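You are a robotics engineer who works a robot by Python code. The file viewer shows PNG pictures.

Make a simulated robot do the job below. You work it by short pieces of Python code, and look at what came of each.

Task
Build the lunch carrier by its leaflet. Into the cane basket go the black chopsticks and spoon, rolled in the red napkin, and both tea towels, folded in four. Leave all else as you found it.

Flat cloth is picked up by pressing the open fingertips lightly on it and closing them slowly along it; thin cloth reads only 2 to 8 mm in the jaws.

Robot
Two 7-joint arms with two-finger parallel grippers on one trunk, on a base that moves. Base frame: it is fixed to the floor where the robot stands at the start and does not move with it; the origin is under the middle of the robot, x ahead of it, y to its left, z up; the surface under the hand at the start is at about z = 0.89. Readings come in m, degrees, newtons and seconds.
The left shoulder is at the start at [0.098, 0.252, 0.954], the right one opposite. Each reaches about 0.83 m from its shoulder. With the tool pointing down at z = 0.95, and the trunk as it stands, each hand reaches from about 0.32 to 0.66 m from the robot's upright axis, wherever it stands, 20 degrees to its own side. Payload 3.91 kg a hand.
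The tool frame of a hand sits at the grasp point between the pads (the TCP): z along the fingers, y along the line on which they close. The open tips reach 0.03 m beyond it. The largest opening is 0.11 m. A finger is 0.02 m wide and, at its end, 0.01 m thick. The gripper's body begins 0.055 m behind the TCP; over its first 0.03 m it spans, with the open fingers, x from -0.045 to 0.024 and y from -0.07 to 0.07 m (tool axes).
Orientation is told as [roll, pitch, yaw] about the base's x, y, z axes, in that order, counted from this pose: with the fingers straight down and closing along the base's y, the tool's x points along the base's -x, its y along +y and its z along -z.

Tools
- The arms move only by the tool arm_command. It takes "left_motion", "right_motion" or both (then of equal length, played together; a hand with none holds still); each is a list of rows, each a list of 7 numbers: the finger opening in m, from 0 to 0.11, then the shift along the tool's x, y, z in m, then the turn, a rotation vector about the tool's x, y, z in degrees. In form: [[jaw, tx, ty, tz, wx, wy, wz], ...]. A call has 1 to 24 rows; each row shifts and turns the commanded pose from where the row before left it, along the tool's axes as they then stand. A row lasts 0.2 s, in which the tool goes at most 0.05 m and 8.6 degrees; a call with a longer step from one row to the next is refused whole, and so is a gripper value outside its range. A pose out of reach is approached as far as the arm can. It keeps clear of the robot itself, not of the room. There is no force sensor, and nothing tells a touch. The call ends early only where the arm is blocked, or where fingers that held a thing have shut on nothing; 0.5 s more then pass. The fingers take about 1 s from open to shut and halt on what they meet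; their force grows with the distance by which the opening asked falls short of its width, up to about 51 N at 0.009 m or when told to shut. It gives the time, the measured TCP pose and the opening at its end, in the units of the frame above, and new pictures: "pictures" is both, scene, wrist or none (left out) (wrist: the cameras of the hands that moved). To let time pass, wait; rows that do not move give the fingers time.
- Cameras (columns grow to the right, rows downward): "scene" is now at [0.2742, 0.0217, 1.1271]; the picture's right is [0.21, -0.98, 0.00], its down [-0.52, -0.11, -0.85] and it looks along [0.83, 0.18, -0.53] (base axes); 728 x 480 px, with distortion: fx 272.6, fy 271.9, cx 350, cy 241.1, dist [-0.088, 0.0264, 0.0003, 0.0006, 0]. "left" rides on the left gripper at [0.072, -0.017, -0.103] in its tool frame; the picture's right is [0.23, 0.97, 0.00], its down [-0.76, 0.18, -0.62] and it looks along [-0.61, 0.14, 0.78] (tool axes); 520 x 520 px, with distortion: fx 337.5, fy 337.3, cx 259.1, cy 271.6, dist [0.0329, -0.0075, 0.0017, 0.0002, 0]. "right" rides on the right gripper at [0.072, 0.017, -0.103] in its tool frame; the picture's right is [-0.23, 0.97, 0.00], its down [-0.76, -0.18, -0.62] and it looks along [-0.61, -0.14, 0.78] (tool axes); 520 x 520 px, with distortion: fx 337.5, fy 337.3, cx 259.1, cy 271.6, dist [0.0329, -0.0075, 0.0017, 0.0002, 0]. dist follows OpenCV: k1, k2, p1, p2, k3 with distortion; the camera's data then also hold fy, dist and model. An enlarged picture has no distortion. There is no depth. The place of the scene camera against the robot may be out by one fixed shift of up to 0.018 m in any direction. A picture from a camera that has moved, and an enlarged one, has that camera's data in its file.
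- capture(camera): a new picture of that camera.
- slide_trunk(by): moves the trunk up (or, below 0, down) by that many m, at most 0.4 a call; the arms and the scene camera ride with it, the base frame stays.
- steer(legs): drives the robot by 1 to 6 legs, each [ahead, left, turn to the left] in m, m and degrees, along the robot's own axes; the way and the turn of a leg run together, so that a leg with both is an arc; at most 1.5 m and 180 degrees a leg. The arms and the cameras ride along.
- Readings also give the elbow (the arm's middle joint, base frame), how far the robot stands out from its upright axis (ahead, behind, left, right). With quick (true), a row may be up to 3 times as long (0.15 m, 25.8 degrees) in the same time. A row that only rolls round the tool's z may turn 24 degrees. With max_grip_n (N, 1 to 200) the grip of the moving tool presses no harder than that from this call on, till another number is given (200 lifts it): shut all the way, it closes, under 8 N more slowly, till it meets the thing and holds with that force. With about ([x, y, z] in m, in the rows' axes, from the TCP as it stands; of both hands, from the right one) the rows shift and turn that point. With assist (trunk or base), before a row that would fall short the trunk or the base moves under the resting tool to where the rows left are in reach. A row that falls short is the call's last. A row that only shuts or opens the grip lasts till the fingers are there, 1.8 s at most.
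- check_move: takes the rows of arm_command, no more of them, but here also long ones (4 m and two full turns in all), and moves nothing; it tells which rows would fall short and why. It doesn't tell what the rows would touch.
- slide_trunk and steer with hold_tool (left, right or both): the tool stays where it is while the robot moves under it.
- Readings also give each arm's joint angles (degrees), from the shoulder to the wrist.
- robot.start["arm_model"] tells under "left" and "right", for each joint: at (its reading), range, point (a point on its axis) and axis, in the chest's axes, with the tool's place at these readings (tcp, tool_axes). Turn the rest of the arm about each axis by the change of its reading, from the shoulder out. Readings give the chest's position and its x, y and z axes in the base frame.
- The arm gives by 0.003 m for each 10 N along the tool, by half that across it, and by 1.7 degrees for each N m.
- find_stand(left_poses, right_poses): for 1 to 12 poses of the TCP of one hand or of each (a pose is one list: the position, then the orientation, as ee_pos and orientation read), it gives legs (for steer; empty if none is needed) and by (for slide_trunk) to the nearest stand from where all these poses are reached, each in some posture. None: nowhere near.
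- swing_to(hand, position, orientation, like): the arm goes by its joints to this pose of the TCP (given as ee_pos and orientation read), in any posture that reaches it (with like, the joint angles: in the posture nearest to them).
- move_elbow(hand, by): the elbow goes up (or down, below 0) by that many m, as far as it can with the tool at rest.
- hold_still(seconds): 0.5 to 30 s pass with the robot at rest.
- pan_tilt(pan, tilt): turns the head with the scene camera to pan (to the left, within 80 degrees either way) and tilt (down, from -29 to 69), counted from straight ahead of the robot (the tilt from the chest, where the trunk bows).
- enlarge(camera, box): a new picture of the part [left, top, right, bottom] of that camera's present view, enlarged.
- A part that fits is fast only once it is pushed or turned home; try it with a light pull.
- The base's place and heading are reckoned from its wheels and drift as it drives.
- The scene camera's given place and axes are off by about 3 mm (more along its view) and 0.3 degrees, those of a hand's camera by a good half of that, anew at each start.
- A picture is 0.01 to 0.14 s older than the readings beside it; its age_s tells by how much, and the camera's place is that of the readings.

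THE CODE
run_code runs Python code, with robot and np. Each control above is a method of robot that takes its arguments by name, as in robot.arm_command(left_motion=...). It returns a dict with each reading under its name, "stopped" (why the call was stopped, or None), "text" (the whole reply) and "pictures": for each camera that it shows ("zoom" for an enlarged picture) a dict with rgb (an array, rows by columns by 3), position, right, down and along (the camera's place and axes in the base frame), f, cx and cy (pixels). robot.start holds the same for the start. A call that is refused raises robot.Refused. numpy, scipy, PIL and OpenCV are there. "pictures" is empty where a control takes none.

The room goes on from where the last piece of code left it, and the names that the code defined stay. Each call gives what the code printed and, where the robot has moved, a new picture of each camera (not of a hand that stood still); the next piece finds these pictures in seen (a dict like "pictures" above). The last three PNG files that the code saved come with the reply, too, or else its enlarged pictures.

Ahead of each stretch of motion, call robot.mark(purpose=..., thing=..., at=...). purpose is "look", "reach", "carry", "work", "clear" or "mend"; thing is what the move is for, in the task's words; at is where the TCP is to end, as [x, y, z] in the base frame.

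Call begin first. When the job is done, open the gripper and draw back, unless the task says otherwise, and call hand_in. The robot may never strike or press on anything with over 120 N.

Request:
begin()

```text
The code runs in /workdir/runs/start0.
t: 0.0
left_ee_pos: [0.4454, 0.4293, 1.1014]
left_orientation: [-0.1, 0.0, 0.3]
left_finger_gap: 0.11
left_joint angles: [31.9, 137.2, 21.9, 84.0, 136.8, -103.0, 12.2]
left_elbow: [0.1531, 0.4701, 1.2008]
right_ee_pos: [0.4774, 0.0157, 1.0681]
right_orientation: [0.2, -0.6, 0.1]
right_finger_gap: 0.11
right_joint angles: [161.7, 5.2, -81.5, 71.9, -60.8, 109.2, -105.7]
right_elbow: [0.374, -0.252, 1.1411]
trunk travel left (down, up): [-0.213, 0.302]
robot x, y, heading: [0.0018, 0.0029, -0.1]
stands out: [0.52, 0.32, 0.54, 0.32]
chest position: [0.0823, 0.0001, 0.9662]
chest axes: [[0.7853, 0.0, -0.6191], [0.0, 1.0, 0.0], [0.6191, 0.0, 0.7853]]
head pan, tilt: [12.0, 32.1]
at 0 s; pictures: scene, right, left
```

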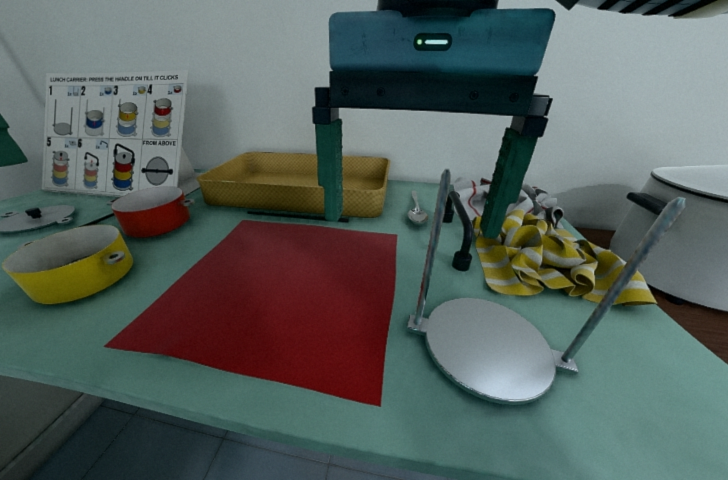

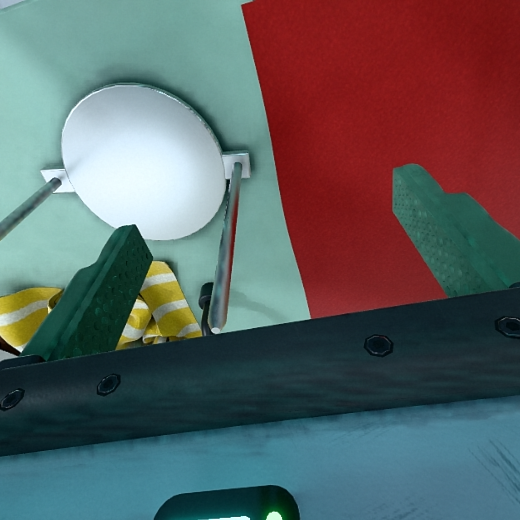

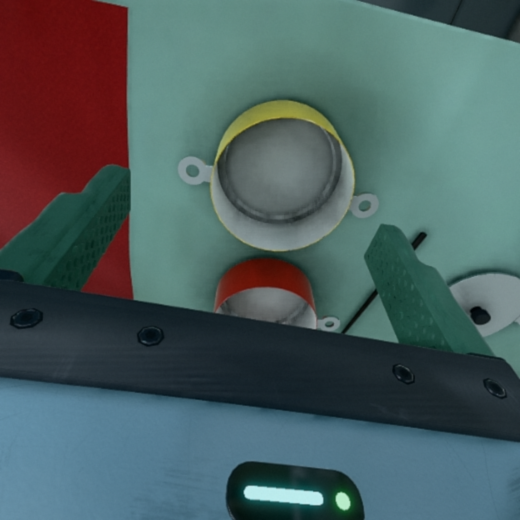

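```python
print(robot.start.keys())
print(robot.start['arm_model'])
for k,v in robot.start['pictures'].items():
    print(k,{a:b for a,b in v.items() if a!='rgb'})
r=robot.enlarge(camera='scene',box=[35,60,200,200])
print(r['text'])
print({a:b for a,b in r['pictures']['zoom'].items() if a!='rgb'})
r=robot.enlarge(camera='scene',box=[40,75,120,140])
r=robot.enlarge(camera='scene',box=[110,75,190,140])
```

```text
dict_keys(['stopped', 'text', 't', 'left_ee_pos', 'left_orientation', 'left_finger_gap', 'left_joint angles', 'left_elbow', 'right_ee_pos', 'right_orientation', 'right_finger_gap', 'right_joint angles', 'right_elbow', 'trunk travel left (down, up)', 'robot x, y, heading', 'stands out', 'chest position', 'chest axes', 'head pan, tilt', 'pictures', 'arm_model'])
{'left': {'at': [31.94, 137.16, 21.89, 83.98, 136.76, -103.02, 12.23], 'range': [[-66.0, 170.0], [-23.0, 147.0], [-147.0, 147.0], [2.0, 144.0], [-164.0, 164.0], [-115.0, 115.0], [-172.0, 172.0]], 'point': [[0.02, 0.182, 0.0], [0.02, 0.252, 0.0], [-0.0187, 0.3199, 0.0621], [-0.0895, 0.4701, 0.2283], [-0.0433, 0.4715, 0.32], [0.084, 0.4296, 0.4803], [0.118, 0.4296, 0.4372]], 'axis': [[0.0, -1.0, 0.0], [0.8486, 0.0, 0.529], [0.3879, -0.6799, -0.6223], [0.6502, 0.6804, -0.3381], [-0.609, 0.2006, -0.7674], [-0.1624, -0.9785, -0.1269], [-0.6192, 0.0009, 0.7853]], 'slides': [False, False, False, False, False, False, False], 'tcp': [0.2016, 0.4294, 0.3311], 'tool_axes': [[-0.7852, -0.0058, -0.6192], [-0.004, 1.0, -0.0043], [0.6192, -0.0009, -0.7853]]}, 'right': {'at': [161.67, 5.15, -81.49, 71.86, -60.77, 109.19, -105.74], 'range': [[-66.0, 170.0], [-23.0, 147.0], [-147.0, 147.0], [2.0, 144.0], [-164.0, 164.0], [-115.0, 115.0], [-172.0, 172.0]], 'point': [[0.02, -0.182, 0.0], [0.02, -0.252, 0.0], [0.0513, -0.261,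 0.0944], [0.1209, -0.2523, 0.3186], [0.1299, -0.1748, 0.3854], [0.1279, 0.0149, 0.4729], [0.1624, 0.0151, 0.43]], 'axis': [[0.0, -1.0, 0.0], [0.9493, 0.0, -0.3145], [0.3132, -0.0898, 0.9454], [-0.943, -0.1474, 0.2984], [-0.0095, 0.9081, 0.4186], [-0.7508, 0.27, -0.6028], [0.6268, 0.0038, -0.7791]], 'slides': [False, False, False, False, False, False, False], 'tcp': [0.247, 0.0156, 0.3249], 'tool_axes': [[-0.7791, -0.0014, -0.6269], [-0.0034, 1.0, 0.0021], [0.6268, 0.0038, -0.7791]]}}
scene {'position': array([0.2742, 0.0217, 1.1271]), 'right': array([ 0.2072, -0.9783,  0.    ]), 'down': array([-0.5199, -0.1101, -0.8471]), 'along': array([ 0.8287,  0.1755, -0.5315]), 'f': 272.6, 'cx': 350.0, 'cy': 241.1, 'fy': 271.9, 'dist': array([-0.088 ,  0.0264,  0.0003,  0.0006,  0.    ]), 'model': 'radial', 'age_s': 0.026}
right {'position': array([0.4046, 0.0316, 1.1717]), 'right': array([0.2264, 0.9741, 0.0048]), 'down': array([ 0.7553, -0.1787,  0.6306]), 'along': array([ 0.615 , -0.1391, -0.7761]), 'f': 337.5, 'cx': 259.1, 'cy': 271.6, 'fy': 337.3, 'dist': array([ 0.0329, -0.0075,  0.0017,  0.0002,  0.    ]), 'model': 'radial', 'age_s': 0.029}
left {'position': array([0.3719, 0.4123, 1.2049]), 'right': array([-0.2324,  0.9726, -0.0021]), 'down': array([0.7604, 0.183 , 0.6231]), 'along': array([ 0.6065,  0.1432, -0.7821]), 'f': 337.5, 'cx': 259.1, 'cy': 271.6, 'fy': 337.3, 'dist': array([ 0.0329, -0.0075,  0.0017,  0.0002,  0.    ]), 'model': 'radial', 'age_s': 0.044}
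3.12 times; it has an f, cx and cy of its own
{'position': array([0.2742, 0.0217, 1.1271]), 'right': array([ 0.2072, -0.9783,  0.    ]), 'down': array([-0.5199, -0.1101, -0.8471]), 'along': array([ 0.8287,  0.1755, -0.5315]), 'f': 851.0, 'cx': 1136.9, 'cy': 611.4, 'age_s': 0.026}
at 0 s; pictures: 002_zoom.png, 003_zoom.png, 004_zoom.png
```

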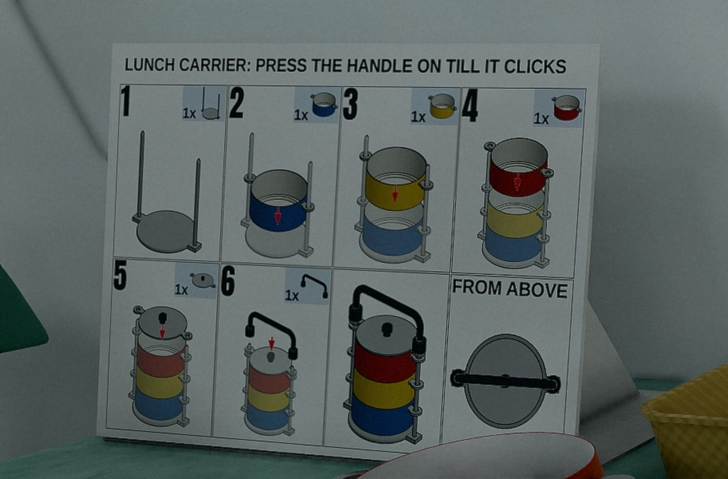

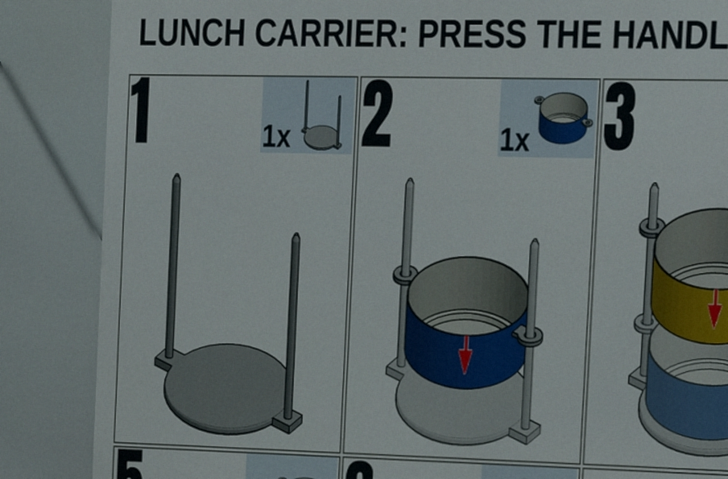

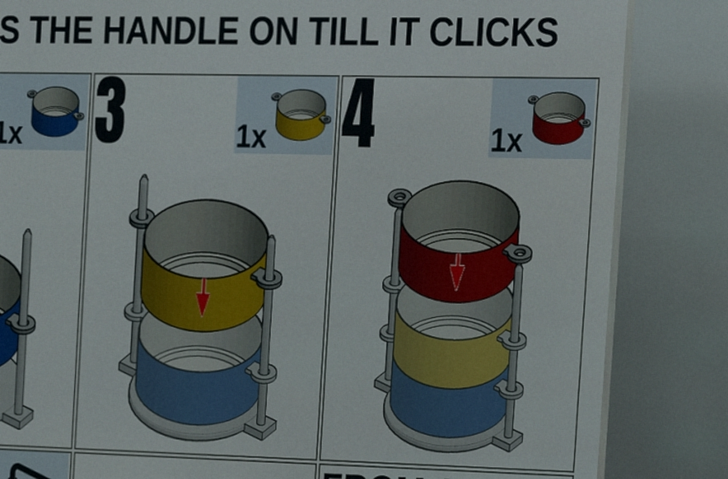

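```python
r=robot.enlarge(camera='scene',box=[40,135,190,200])
r=robot.enlarge(camera='scene',box=[380,150,700,330])
r=robot.enlarge(camera='scene',box=[170,130,450,260])
```

```text
at 0 s; pictures: 005_zoom.png, 006_zoom.png, 007_zoom.png
```

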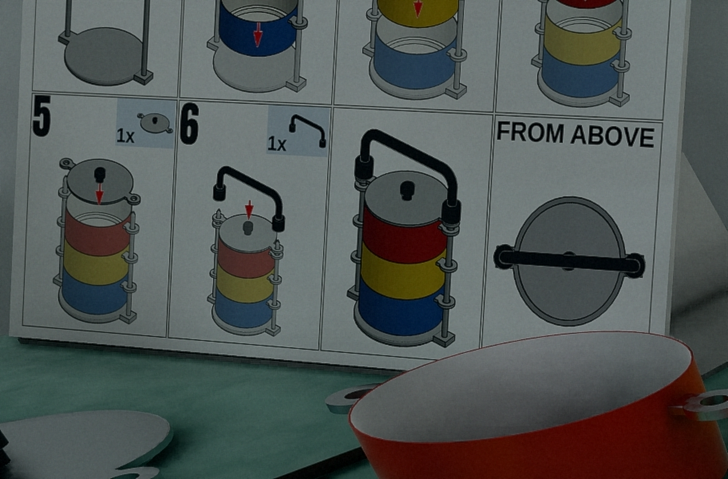

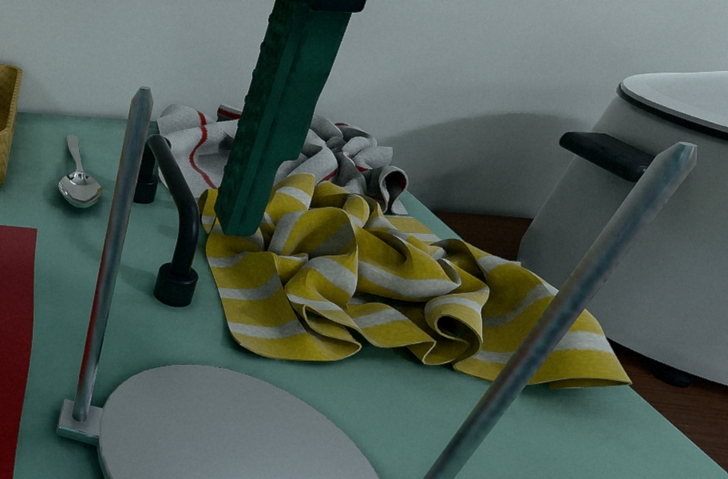

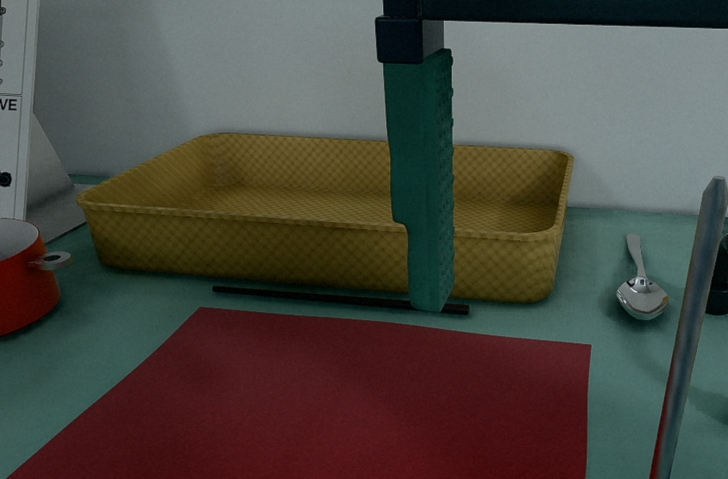

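```python
from PIL import Image
import cv2
def save(p,name):
    Image.fromarray(p['rgb']).save(name)
S0=robot.start['pictures']
robot.mark(purpose='look',thing='lunch carrier parts',at=[0.4454, 0.4293, 1.1014])
r=robot.pan_tilt(pan=55,tilt=32)
SL=r['pictures']['scene']; save(SL,'SL.png'); print(r['text']); print({a:b for a,b in SL.items() if a!='rgb'})
```

```text
t: 1.5
left_ee_pos: [0.4454, 0.4293, 1.1014]
left_orientation: [0.0, 0.0, 0.3]
left_finger_gap: 0.11
left_joint angles: [31.9, 137.2, 21.9, 84.0, 136.8, -103.0, 12.2]
left_elbow: [0.1531, 0.4701, 1.2008]
right_ee_pos: [0.4774, 0.0156, 1.0681]
right_orientation: [0.2, -0.6, 0.1]
right_finger_gap: 0.11
right_joint angles: [161.7, 5.2, -81.5, 71.9, -60.8, 109.2, -105.7]
right_elbow: [0.374, -0.252, 1.1411]
trunk travel left (down, up): [-0.213, 0.302]
robot x, y, heading: [0.0018, 0.0029, -0.1]
stands out: [0.52, 0.32, 0.54, 0.32]
chest position: [0.0823, 0.0001, 0.9662]
chest axes: [[0.7853, 0.0, -0.6191], [0.0, 1.0, 0.0], [0.6191, 0.0, 0.7853]]
head pan, tilt: [55.0, 31.9]
{'position': array([0.2319, 0.0859, 1.1274]), 'right': array([ 0.819 , -0.5738,  0.    ]), 'down': array([-0.3034, -0.433 , -0.8488]), 'along': array([ 0.4871,  0.6951, -0.5287]), 'f': 272.6, 'cx': 350.0, 'cy': 241.1, 'fy': 271.9, 'dist': array([-0.088 ,  0.0264,  0.0003,  0.0006,  0.    ]), 'model': 'radial', 'age_s': 0.033}
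at 2 s; pictures: scene, SL.png
```

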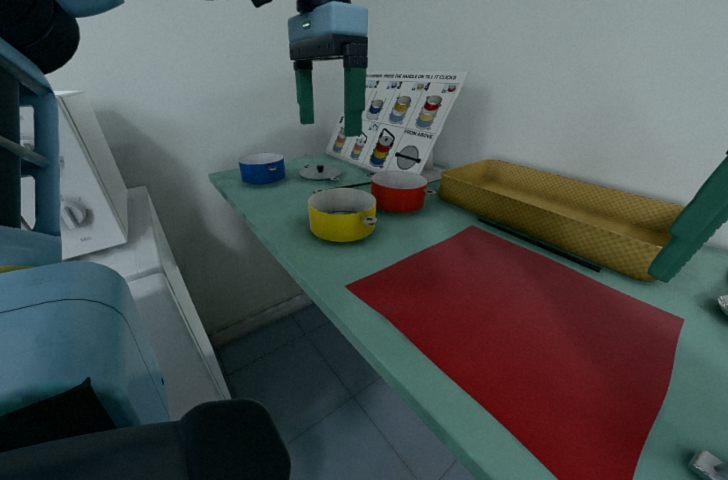

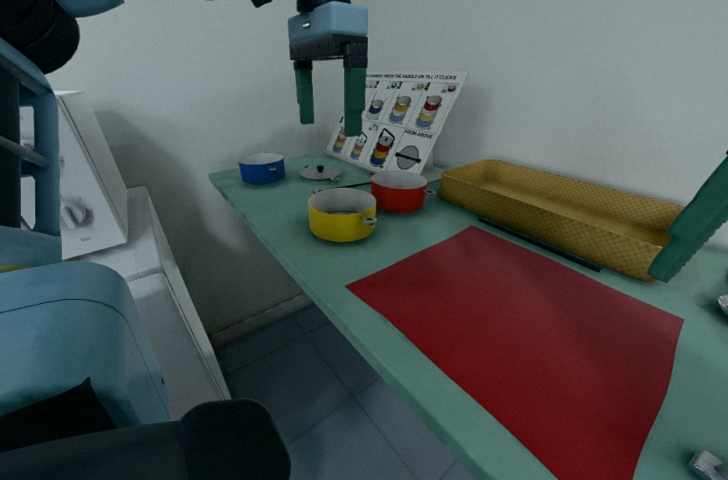

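```python
r=robot.enlarge(camera='scene',box=[200,120,440,260]); ZL1=r['pictures']['zoom']; save(ZL1,'ZL1.png')
r=robot.enlarge(camera='scene',box=[225,135,345,205]); ZL2=r['pictures']['zoom']
r=robot.enlarge(camera='scene',box=[420,140,700,320]); ZL3=r['pictures']['zoom']; save(ZL3,'ZL3.png')
r=robot.pan_tilt(pan=-35,tilt=32)
SR=r['pictures']['scene']; save(ZL2,'ZL2.png'); print({a:b for a,b in SR.items() if a!='rgb'})
```

```text
{'position': array([ 0.2577, -0.06  ,  1.1273]), 'right': array([-0.5717, -0.8205,  0.    ]), 'down': array([-0.4343,  0.3026, -0.8484]), 'along': array([ 0.6961, -0.485 , -0.5293]), 'f': 272.6, 'cx': 350.0, 'cy': 241.1, 'fy': 271.9, 'dist': array([-0.088 ,  0.0264,  0.0003,  0.0006,  0.    ]), 'model': 'radial', 'age_s': 0.025}
at 4 s; pictures: scene, ZL1.png, ZL3.png, ZL2.png
```

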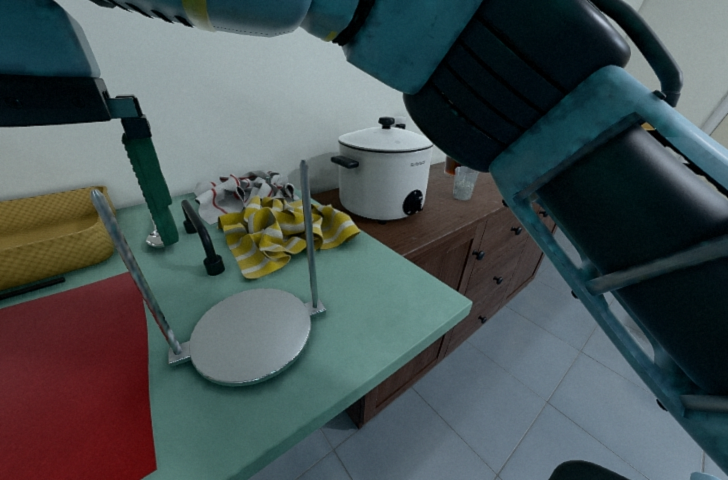

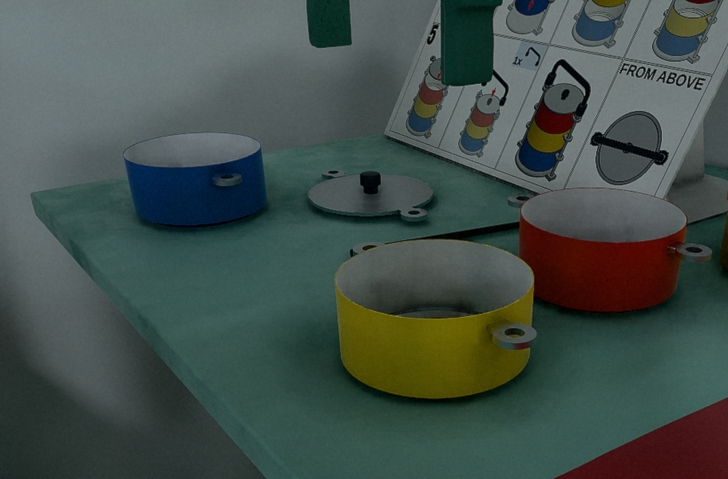

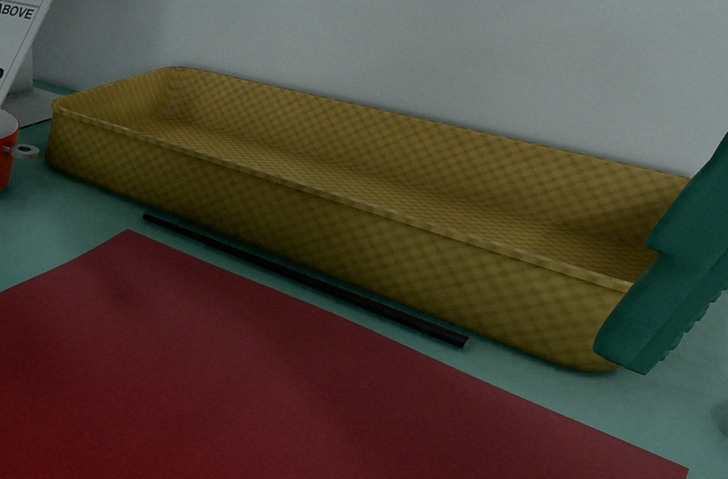

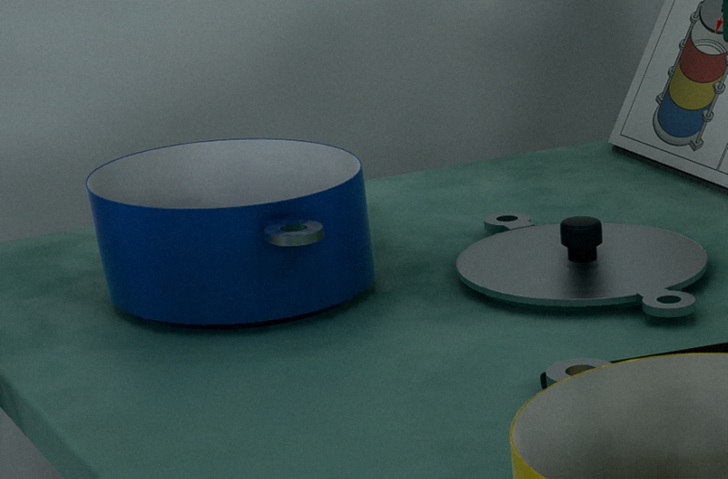

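```python
from scipy.spatial.transform import Rotation as Rot
from scipy.optimize import least_squares
def Kd(p):
    K=np.array([[p['f'],0,p['cx']],[0,p.get('fy',p['f']),p['cy']],[0,0,1.]])
    d=np.array(p.get('dist',np.zeros(5)),float)
    return K,d
def Rc(p):
    M=np.array([p['right'],p['down'],p['along']],float)
    u,s,vt=np.linalg.svd(M); return u@vt
def ray(p,uv):
    K,d=Kd(p)
    n=cv2.undistortPointsIter(np.array([[uv]],float),K,d,None,None,(cv2.TERM_CRITERIA_COUNT|cv2.TERM_CRITERIA_EPS,100,1e-9))[0,0]
    v=Rc(p).T@np.array([n[0],n[1],1.]); return np.array(p['position'],float),v/np.linalg.norm(v)
def onz(p,uv,z):
    o,v=ray(p,uv); return o+v*(z-o[2])/v[2]
def proj(p,P):
    P=np.atleast_2d(np.array(P,float)); K,d=Kd(p)
    X=(P-np.array(p['position']))@Rc(p).T
    x=X[:,0]/X[:,2];y=X[:,1]/X[:,2]; r2=x*x+y*y
    k=1+d[0]*r2+d[1]*r2*r2+d[4]*r2**3
    xd=x*k+2*d[2]*x*y+d[3]*(r2+2*x*x); yd=y*k+d[2]*(r2+2*y*y)+2*d[3]*x*y
    uv=np.stack([K[0,0]*xd+K[0,2],K[1,1]*yd+K[1,2]],1)
    uv[(X[:,2]<=0.005)]=-1e4
    if np.any(d): uv[r2>(3.6 if d[0]<0 else 2.0)]=-1e4
    return uv
def tri(obs):
    A=np.zeros((3,3));b=np.zeros(3);rs=[]
    for p,uv in obs:
        o,v=ray(p,uv); M=np.eye(3)-np.outer(v,v); A+=M;b+=M@o; rs.append((o,M))
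    X=np.linalg.solve(A,b); return X.round(4),[round(float(np.linalg.norm(M@(X-o))),4) for o,M in rs]
def ortho(p,z,xr=(0.25,0.95),yr=(-0.45,1.0),res=0.001,grid=0.05,gain=1.0):
    xs=np.arange(xr[1],xr[0],-res); ys=np.arange(yr[1],yr[0],-res)
    Y,X=np.meshgrid(ys,xs); P=np.stack([X.ravel(),Y.ravel(),np.full(X.size,z)],1)
    uv=proj(p,P).astype(np.float32)
    im=cv2.remap(p['rgb'],uv[:,0].reshape(X.shape),uv[:,1].reshape(X.shape),cv2.INTER_CUBIC)
    im=np.clip(im*gain,0,255).astype(np.uint8)
    if grid:
        ov=im.copy()
        for x in np.arange(np.ceil(xr[0]/grid)*grid,xr[1],grid):
            v=int(round((xr[1]-x)/res)); cv2.line(ov,(0,v),(im.shape[1],v),(255,255,255),1)
        for y in np.arange(np.ceil(yr[0]/grid)*grid,yr[1],grid):
            u=int(round((yr[1]-y)/res)); cv2.line(ov,(u,0),(u,im.shape[0]),(255,255,255),1)
        im=cv2.addWeighted(im,0.8,ov,0.2,0)
        for x in np.arange(np.ceil(xr[0]/grid)*grid,xr[1],grid):
            v=int(round((xr[1]-x)/res)); cv2.putText(im,'%.2f'%x,(2,v-2),0,0.4,(255,255,0),1)
        for y in np.arange(np.ceil(yr[0]/grid)*grid,yr[1],grid):
            u=int(round((yr[1]-y)/res)); cv2.putText(im,'%.2f'%y,(u-14,12),0,0.4,(255,255,0),1)
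    return im
def sv(im,name): Image.fromarray(im).save(name)
print('napkin near right', tri([(S0['scene'],(380,406)),(S0['right'],(242,5)),(SR,(157,470))]))
print('napkin near left', tri([(S0['scene'],(105,346)),(S0['left'],(128,8)),(SL,(345,286))]))
print('rod L tip', tri([(S0['scene'],(446,170)),(S0['right'],(216,331)),(SR,(96,190))]))
print('rod R tip', tri([(S0['scene'],(682,199)),(SR,(303,160))]))
sv(ortho(S0['scene'],0.89,gain=1.5),'o1.png')
sv(ortho(SL,0.89,gain=1.5),'o2.png')
sv(ortho(SR,0.89,gain=1.5),'o3.png')
```

```text
napkin near right (array([0.4064, 0.0214, 0.8651]), [0.0021, 0.0023, 0.0025])
napkin near left (array([0.393 , 0.3202, 0.8804]), [0.0031, 0.0077, 0.0048])
rod L tip (array([ 0.5197, -0.0122,  1.0588]), [0.0038, 0.0064, 0.0047])
rod R tip (array([ 0.4736, -0.161 ,  1.0626]), [0.0009, 0.0009])
at 4 s; pictures: o1.png, o2.png, o3.png
```

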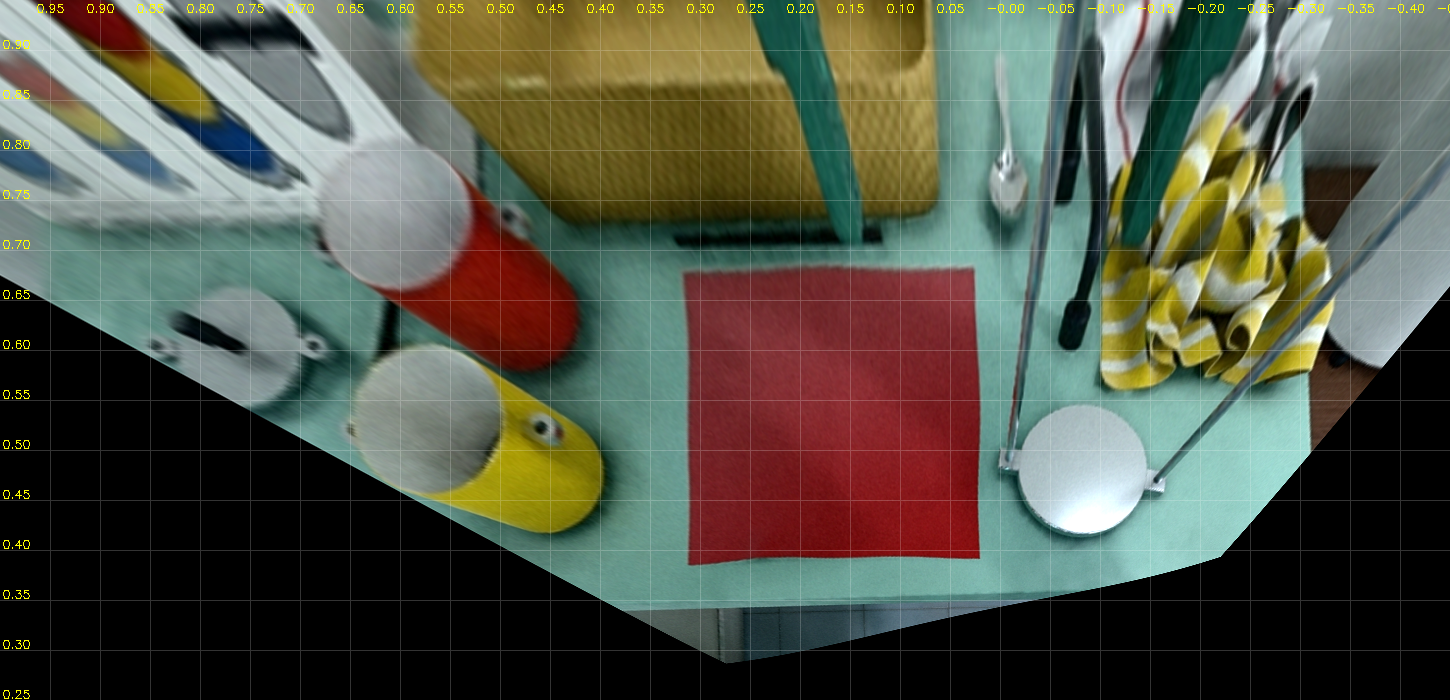

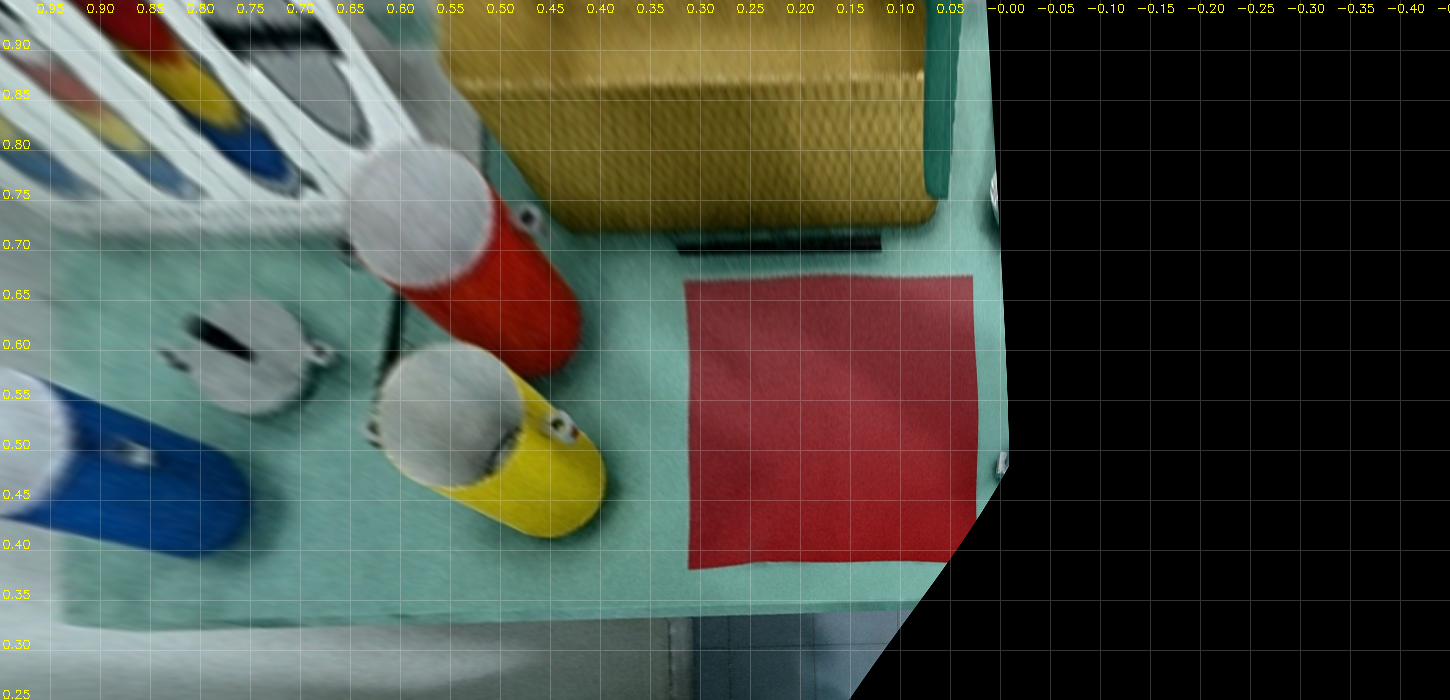

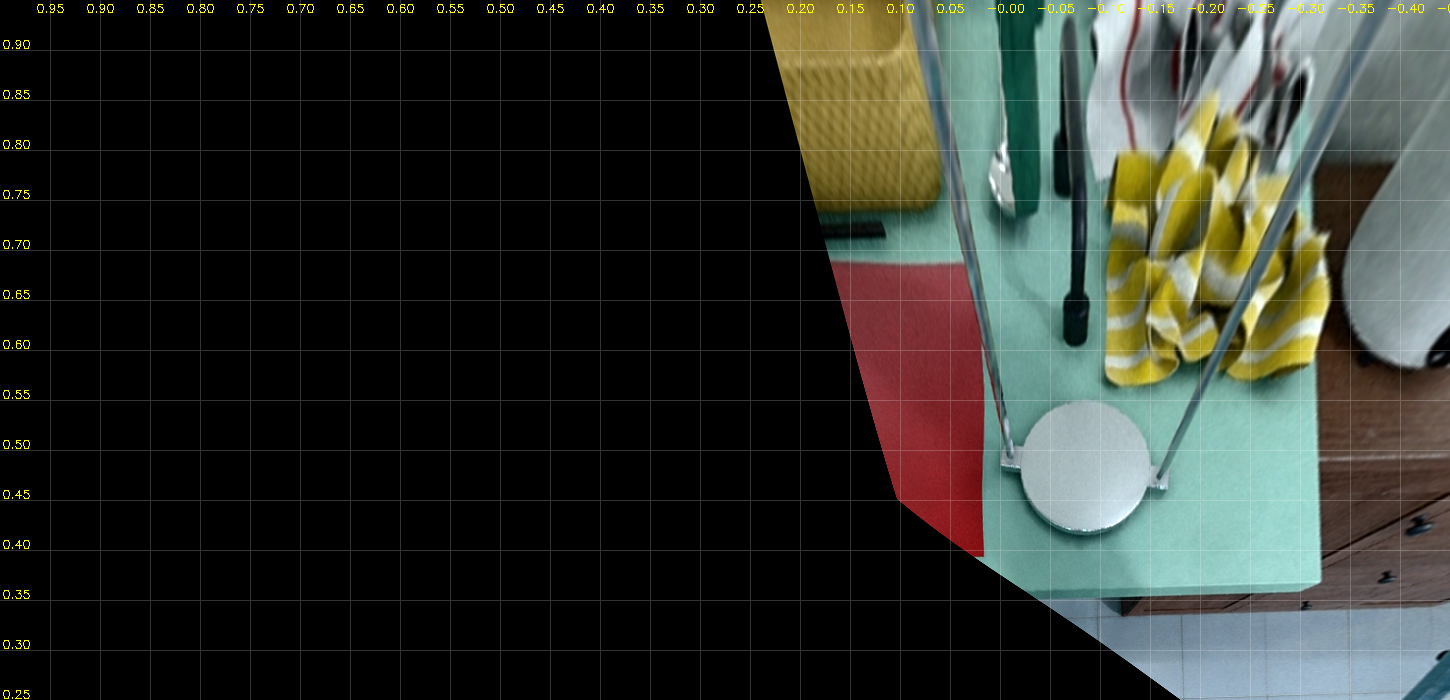

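```python
def crop(p,box,s=4,name=None,gain=1.0,pts=None,step=None):
    l,t,r_,b=box; im=p['rgb'][t:b,l:r_]
    im=cv2.resize(im,None,fx=s,fy=s,interpolation=cv2.INTER_CUBIC)
    im=np.clip(im.astype(float)*gain,0,255).astype(np.uint8)
    step=step or (20 if s>=3 else 50)
    for u in range((l//step+1)*step,r_,step):
        x=int((u-l+.5)*s-.5); cv2.line(im,(x,0),(x,8),(255,255,0),1); cv2.putText(im,str(u),(x-12,20),0,0.4,(255,255,0),1)
    for v in range((t//step+1)*step,b,step):
        y=int((v-t+.5)*s-.5); cv2.line(im,(0,y),(8,y),(255,255,0),1); cv2.putText(im,str(v),(10,y+4),0,0.4,(255,255,0),1)
    if pts is not None:
        for u,v in pts:
            if abs(u)<5000: cv2.circle(im,(int(round((u-l+.5)*s-.5)),int(round((v-t+.5)*s-.5))),2,(255,0,255),-1)
    if name: sv(im,name)
    return im
a=ortho(S0['left'],0.885,gain=1.2); b=ortho(S0['right'],0.885)
sv(np.maximum(a,b),'o1.png')
crop(S0['left'],(100,0,520,350),3,'c1.png',1.3)
crop(S0['right'],(0,0,330,350),3,'c2.png')
```

```text
at 4 s; pictures: o1.png, c1.png, c2.png
```

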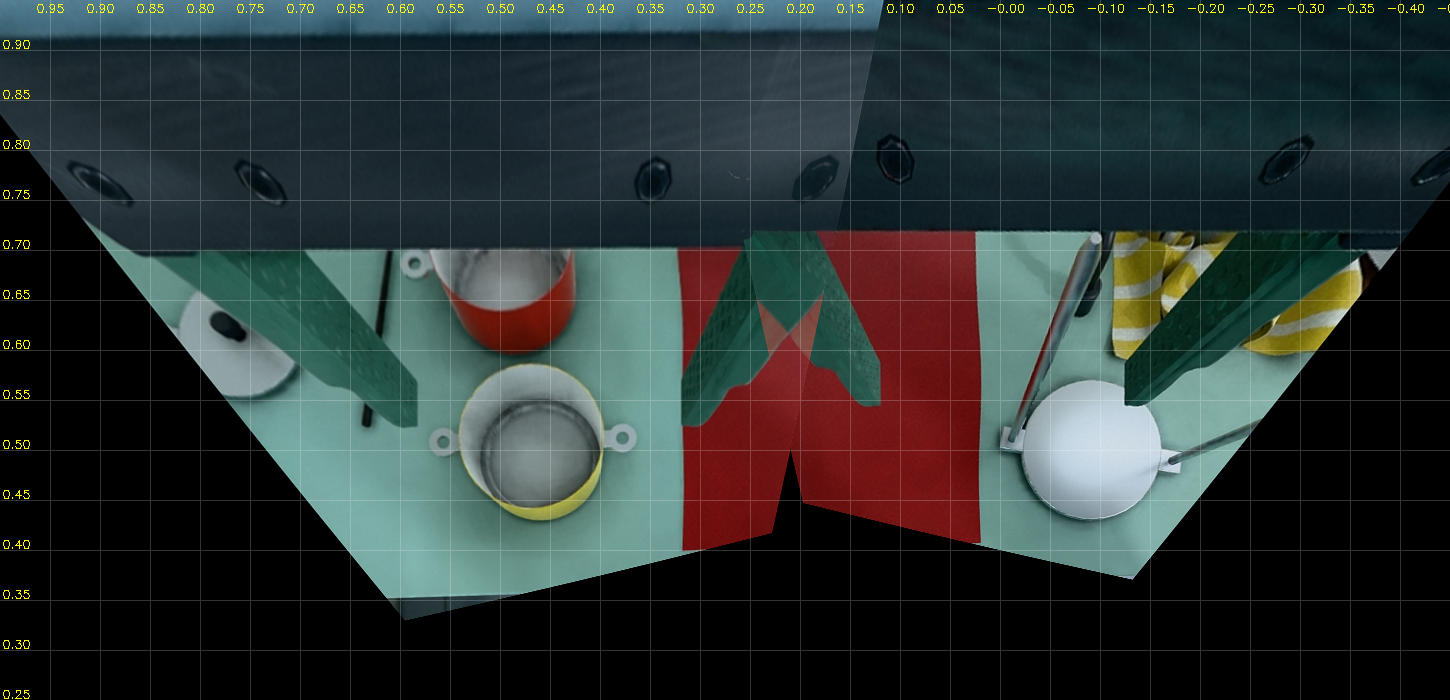

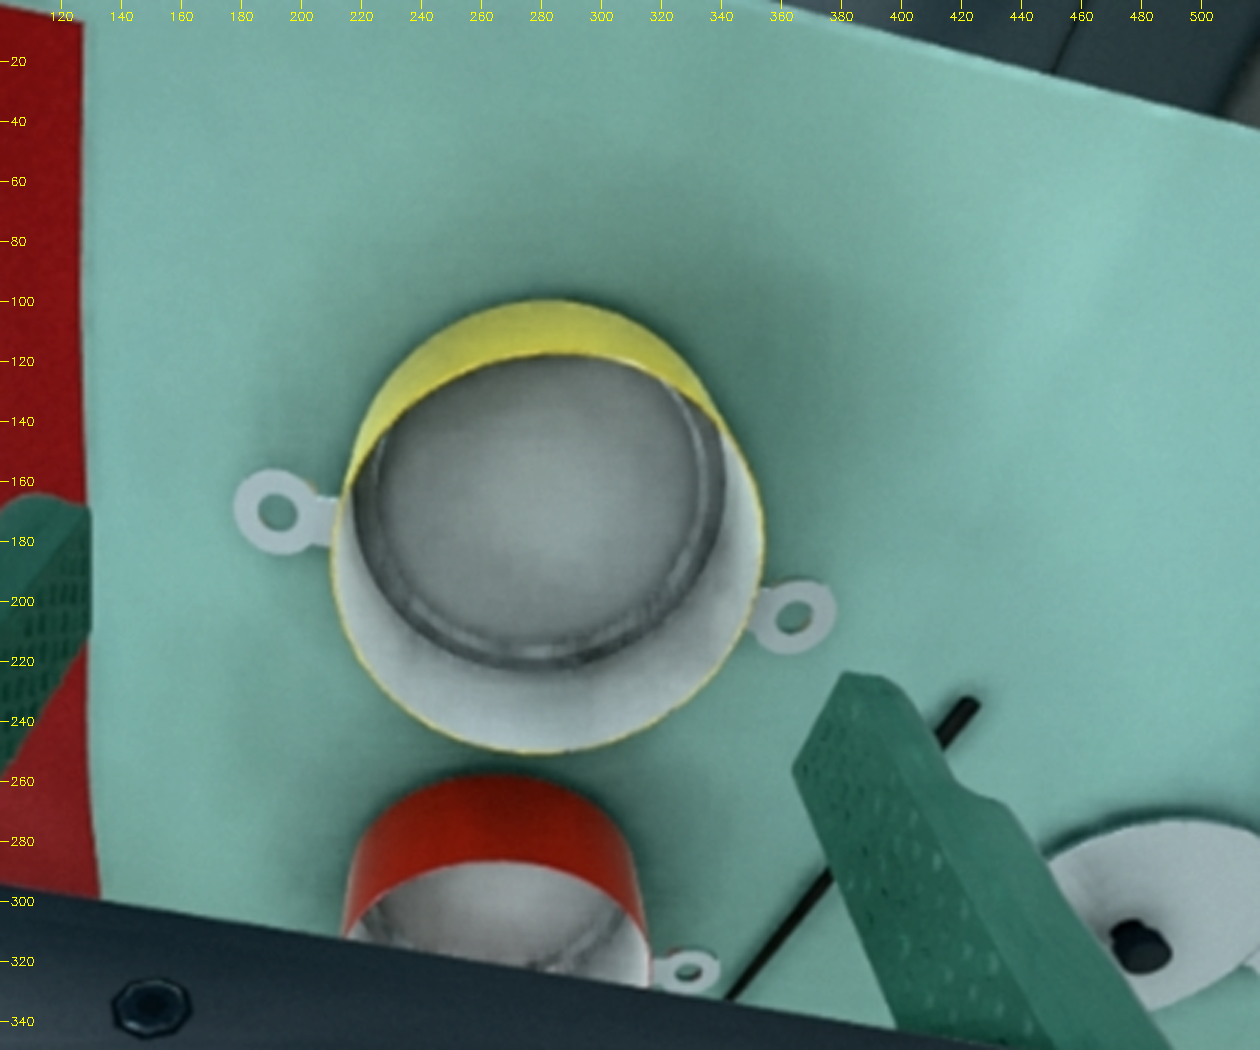

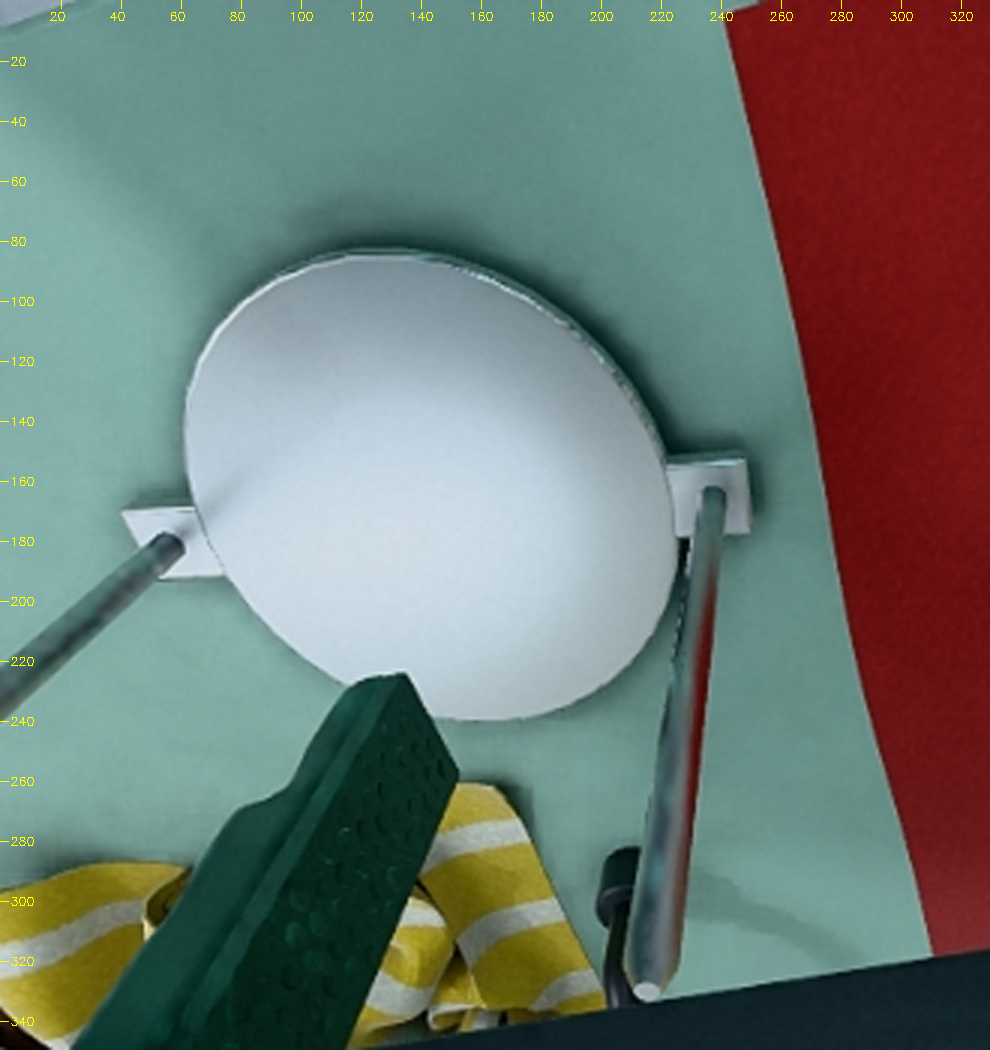

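```python
crop(S0['scene'],(360,150,700,420),4,'c1.png',1.4)
crop(S0['scene'],(0,170,260,360),5,'c2.png',1.6)
crop(SR,(80,140,380,480),3,'c3.png',1.4)
```

```text
at 4 s; pictures: c1.png, c2.png, c3.png
```

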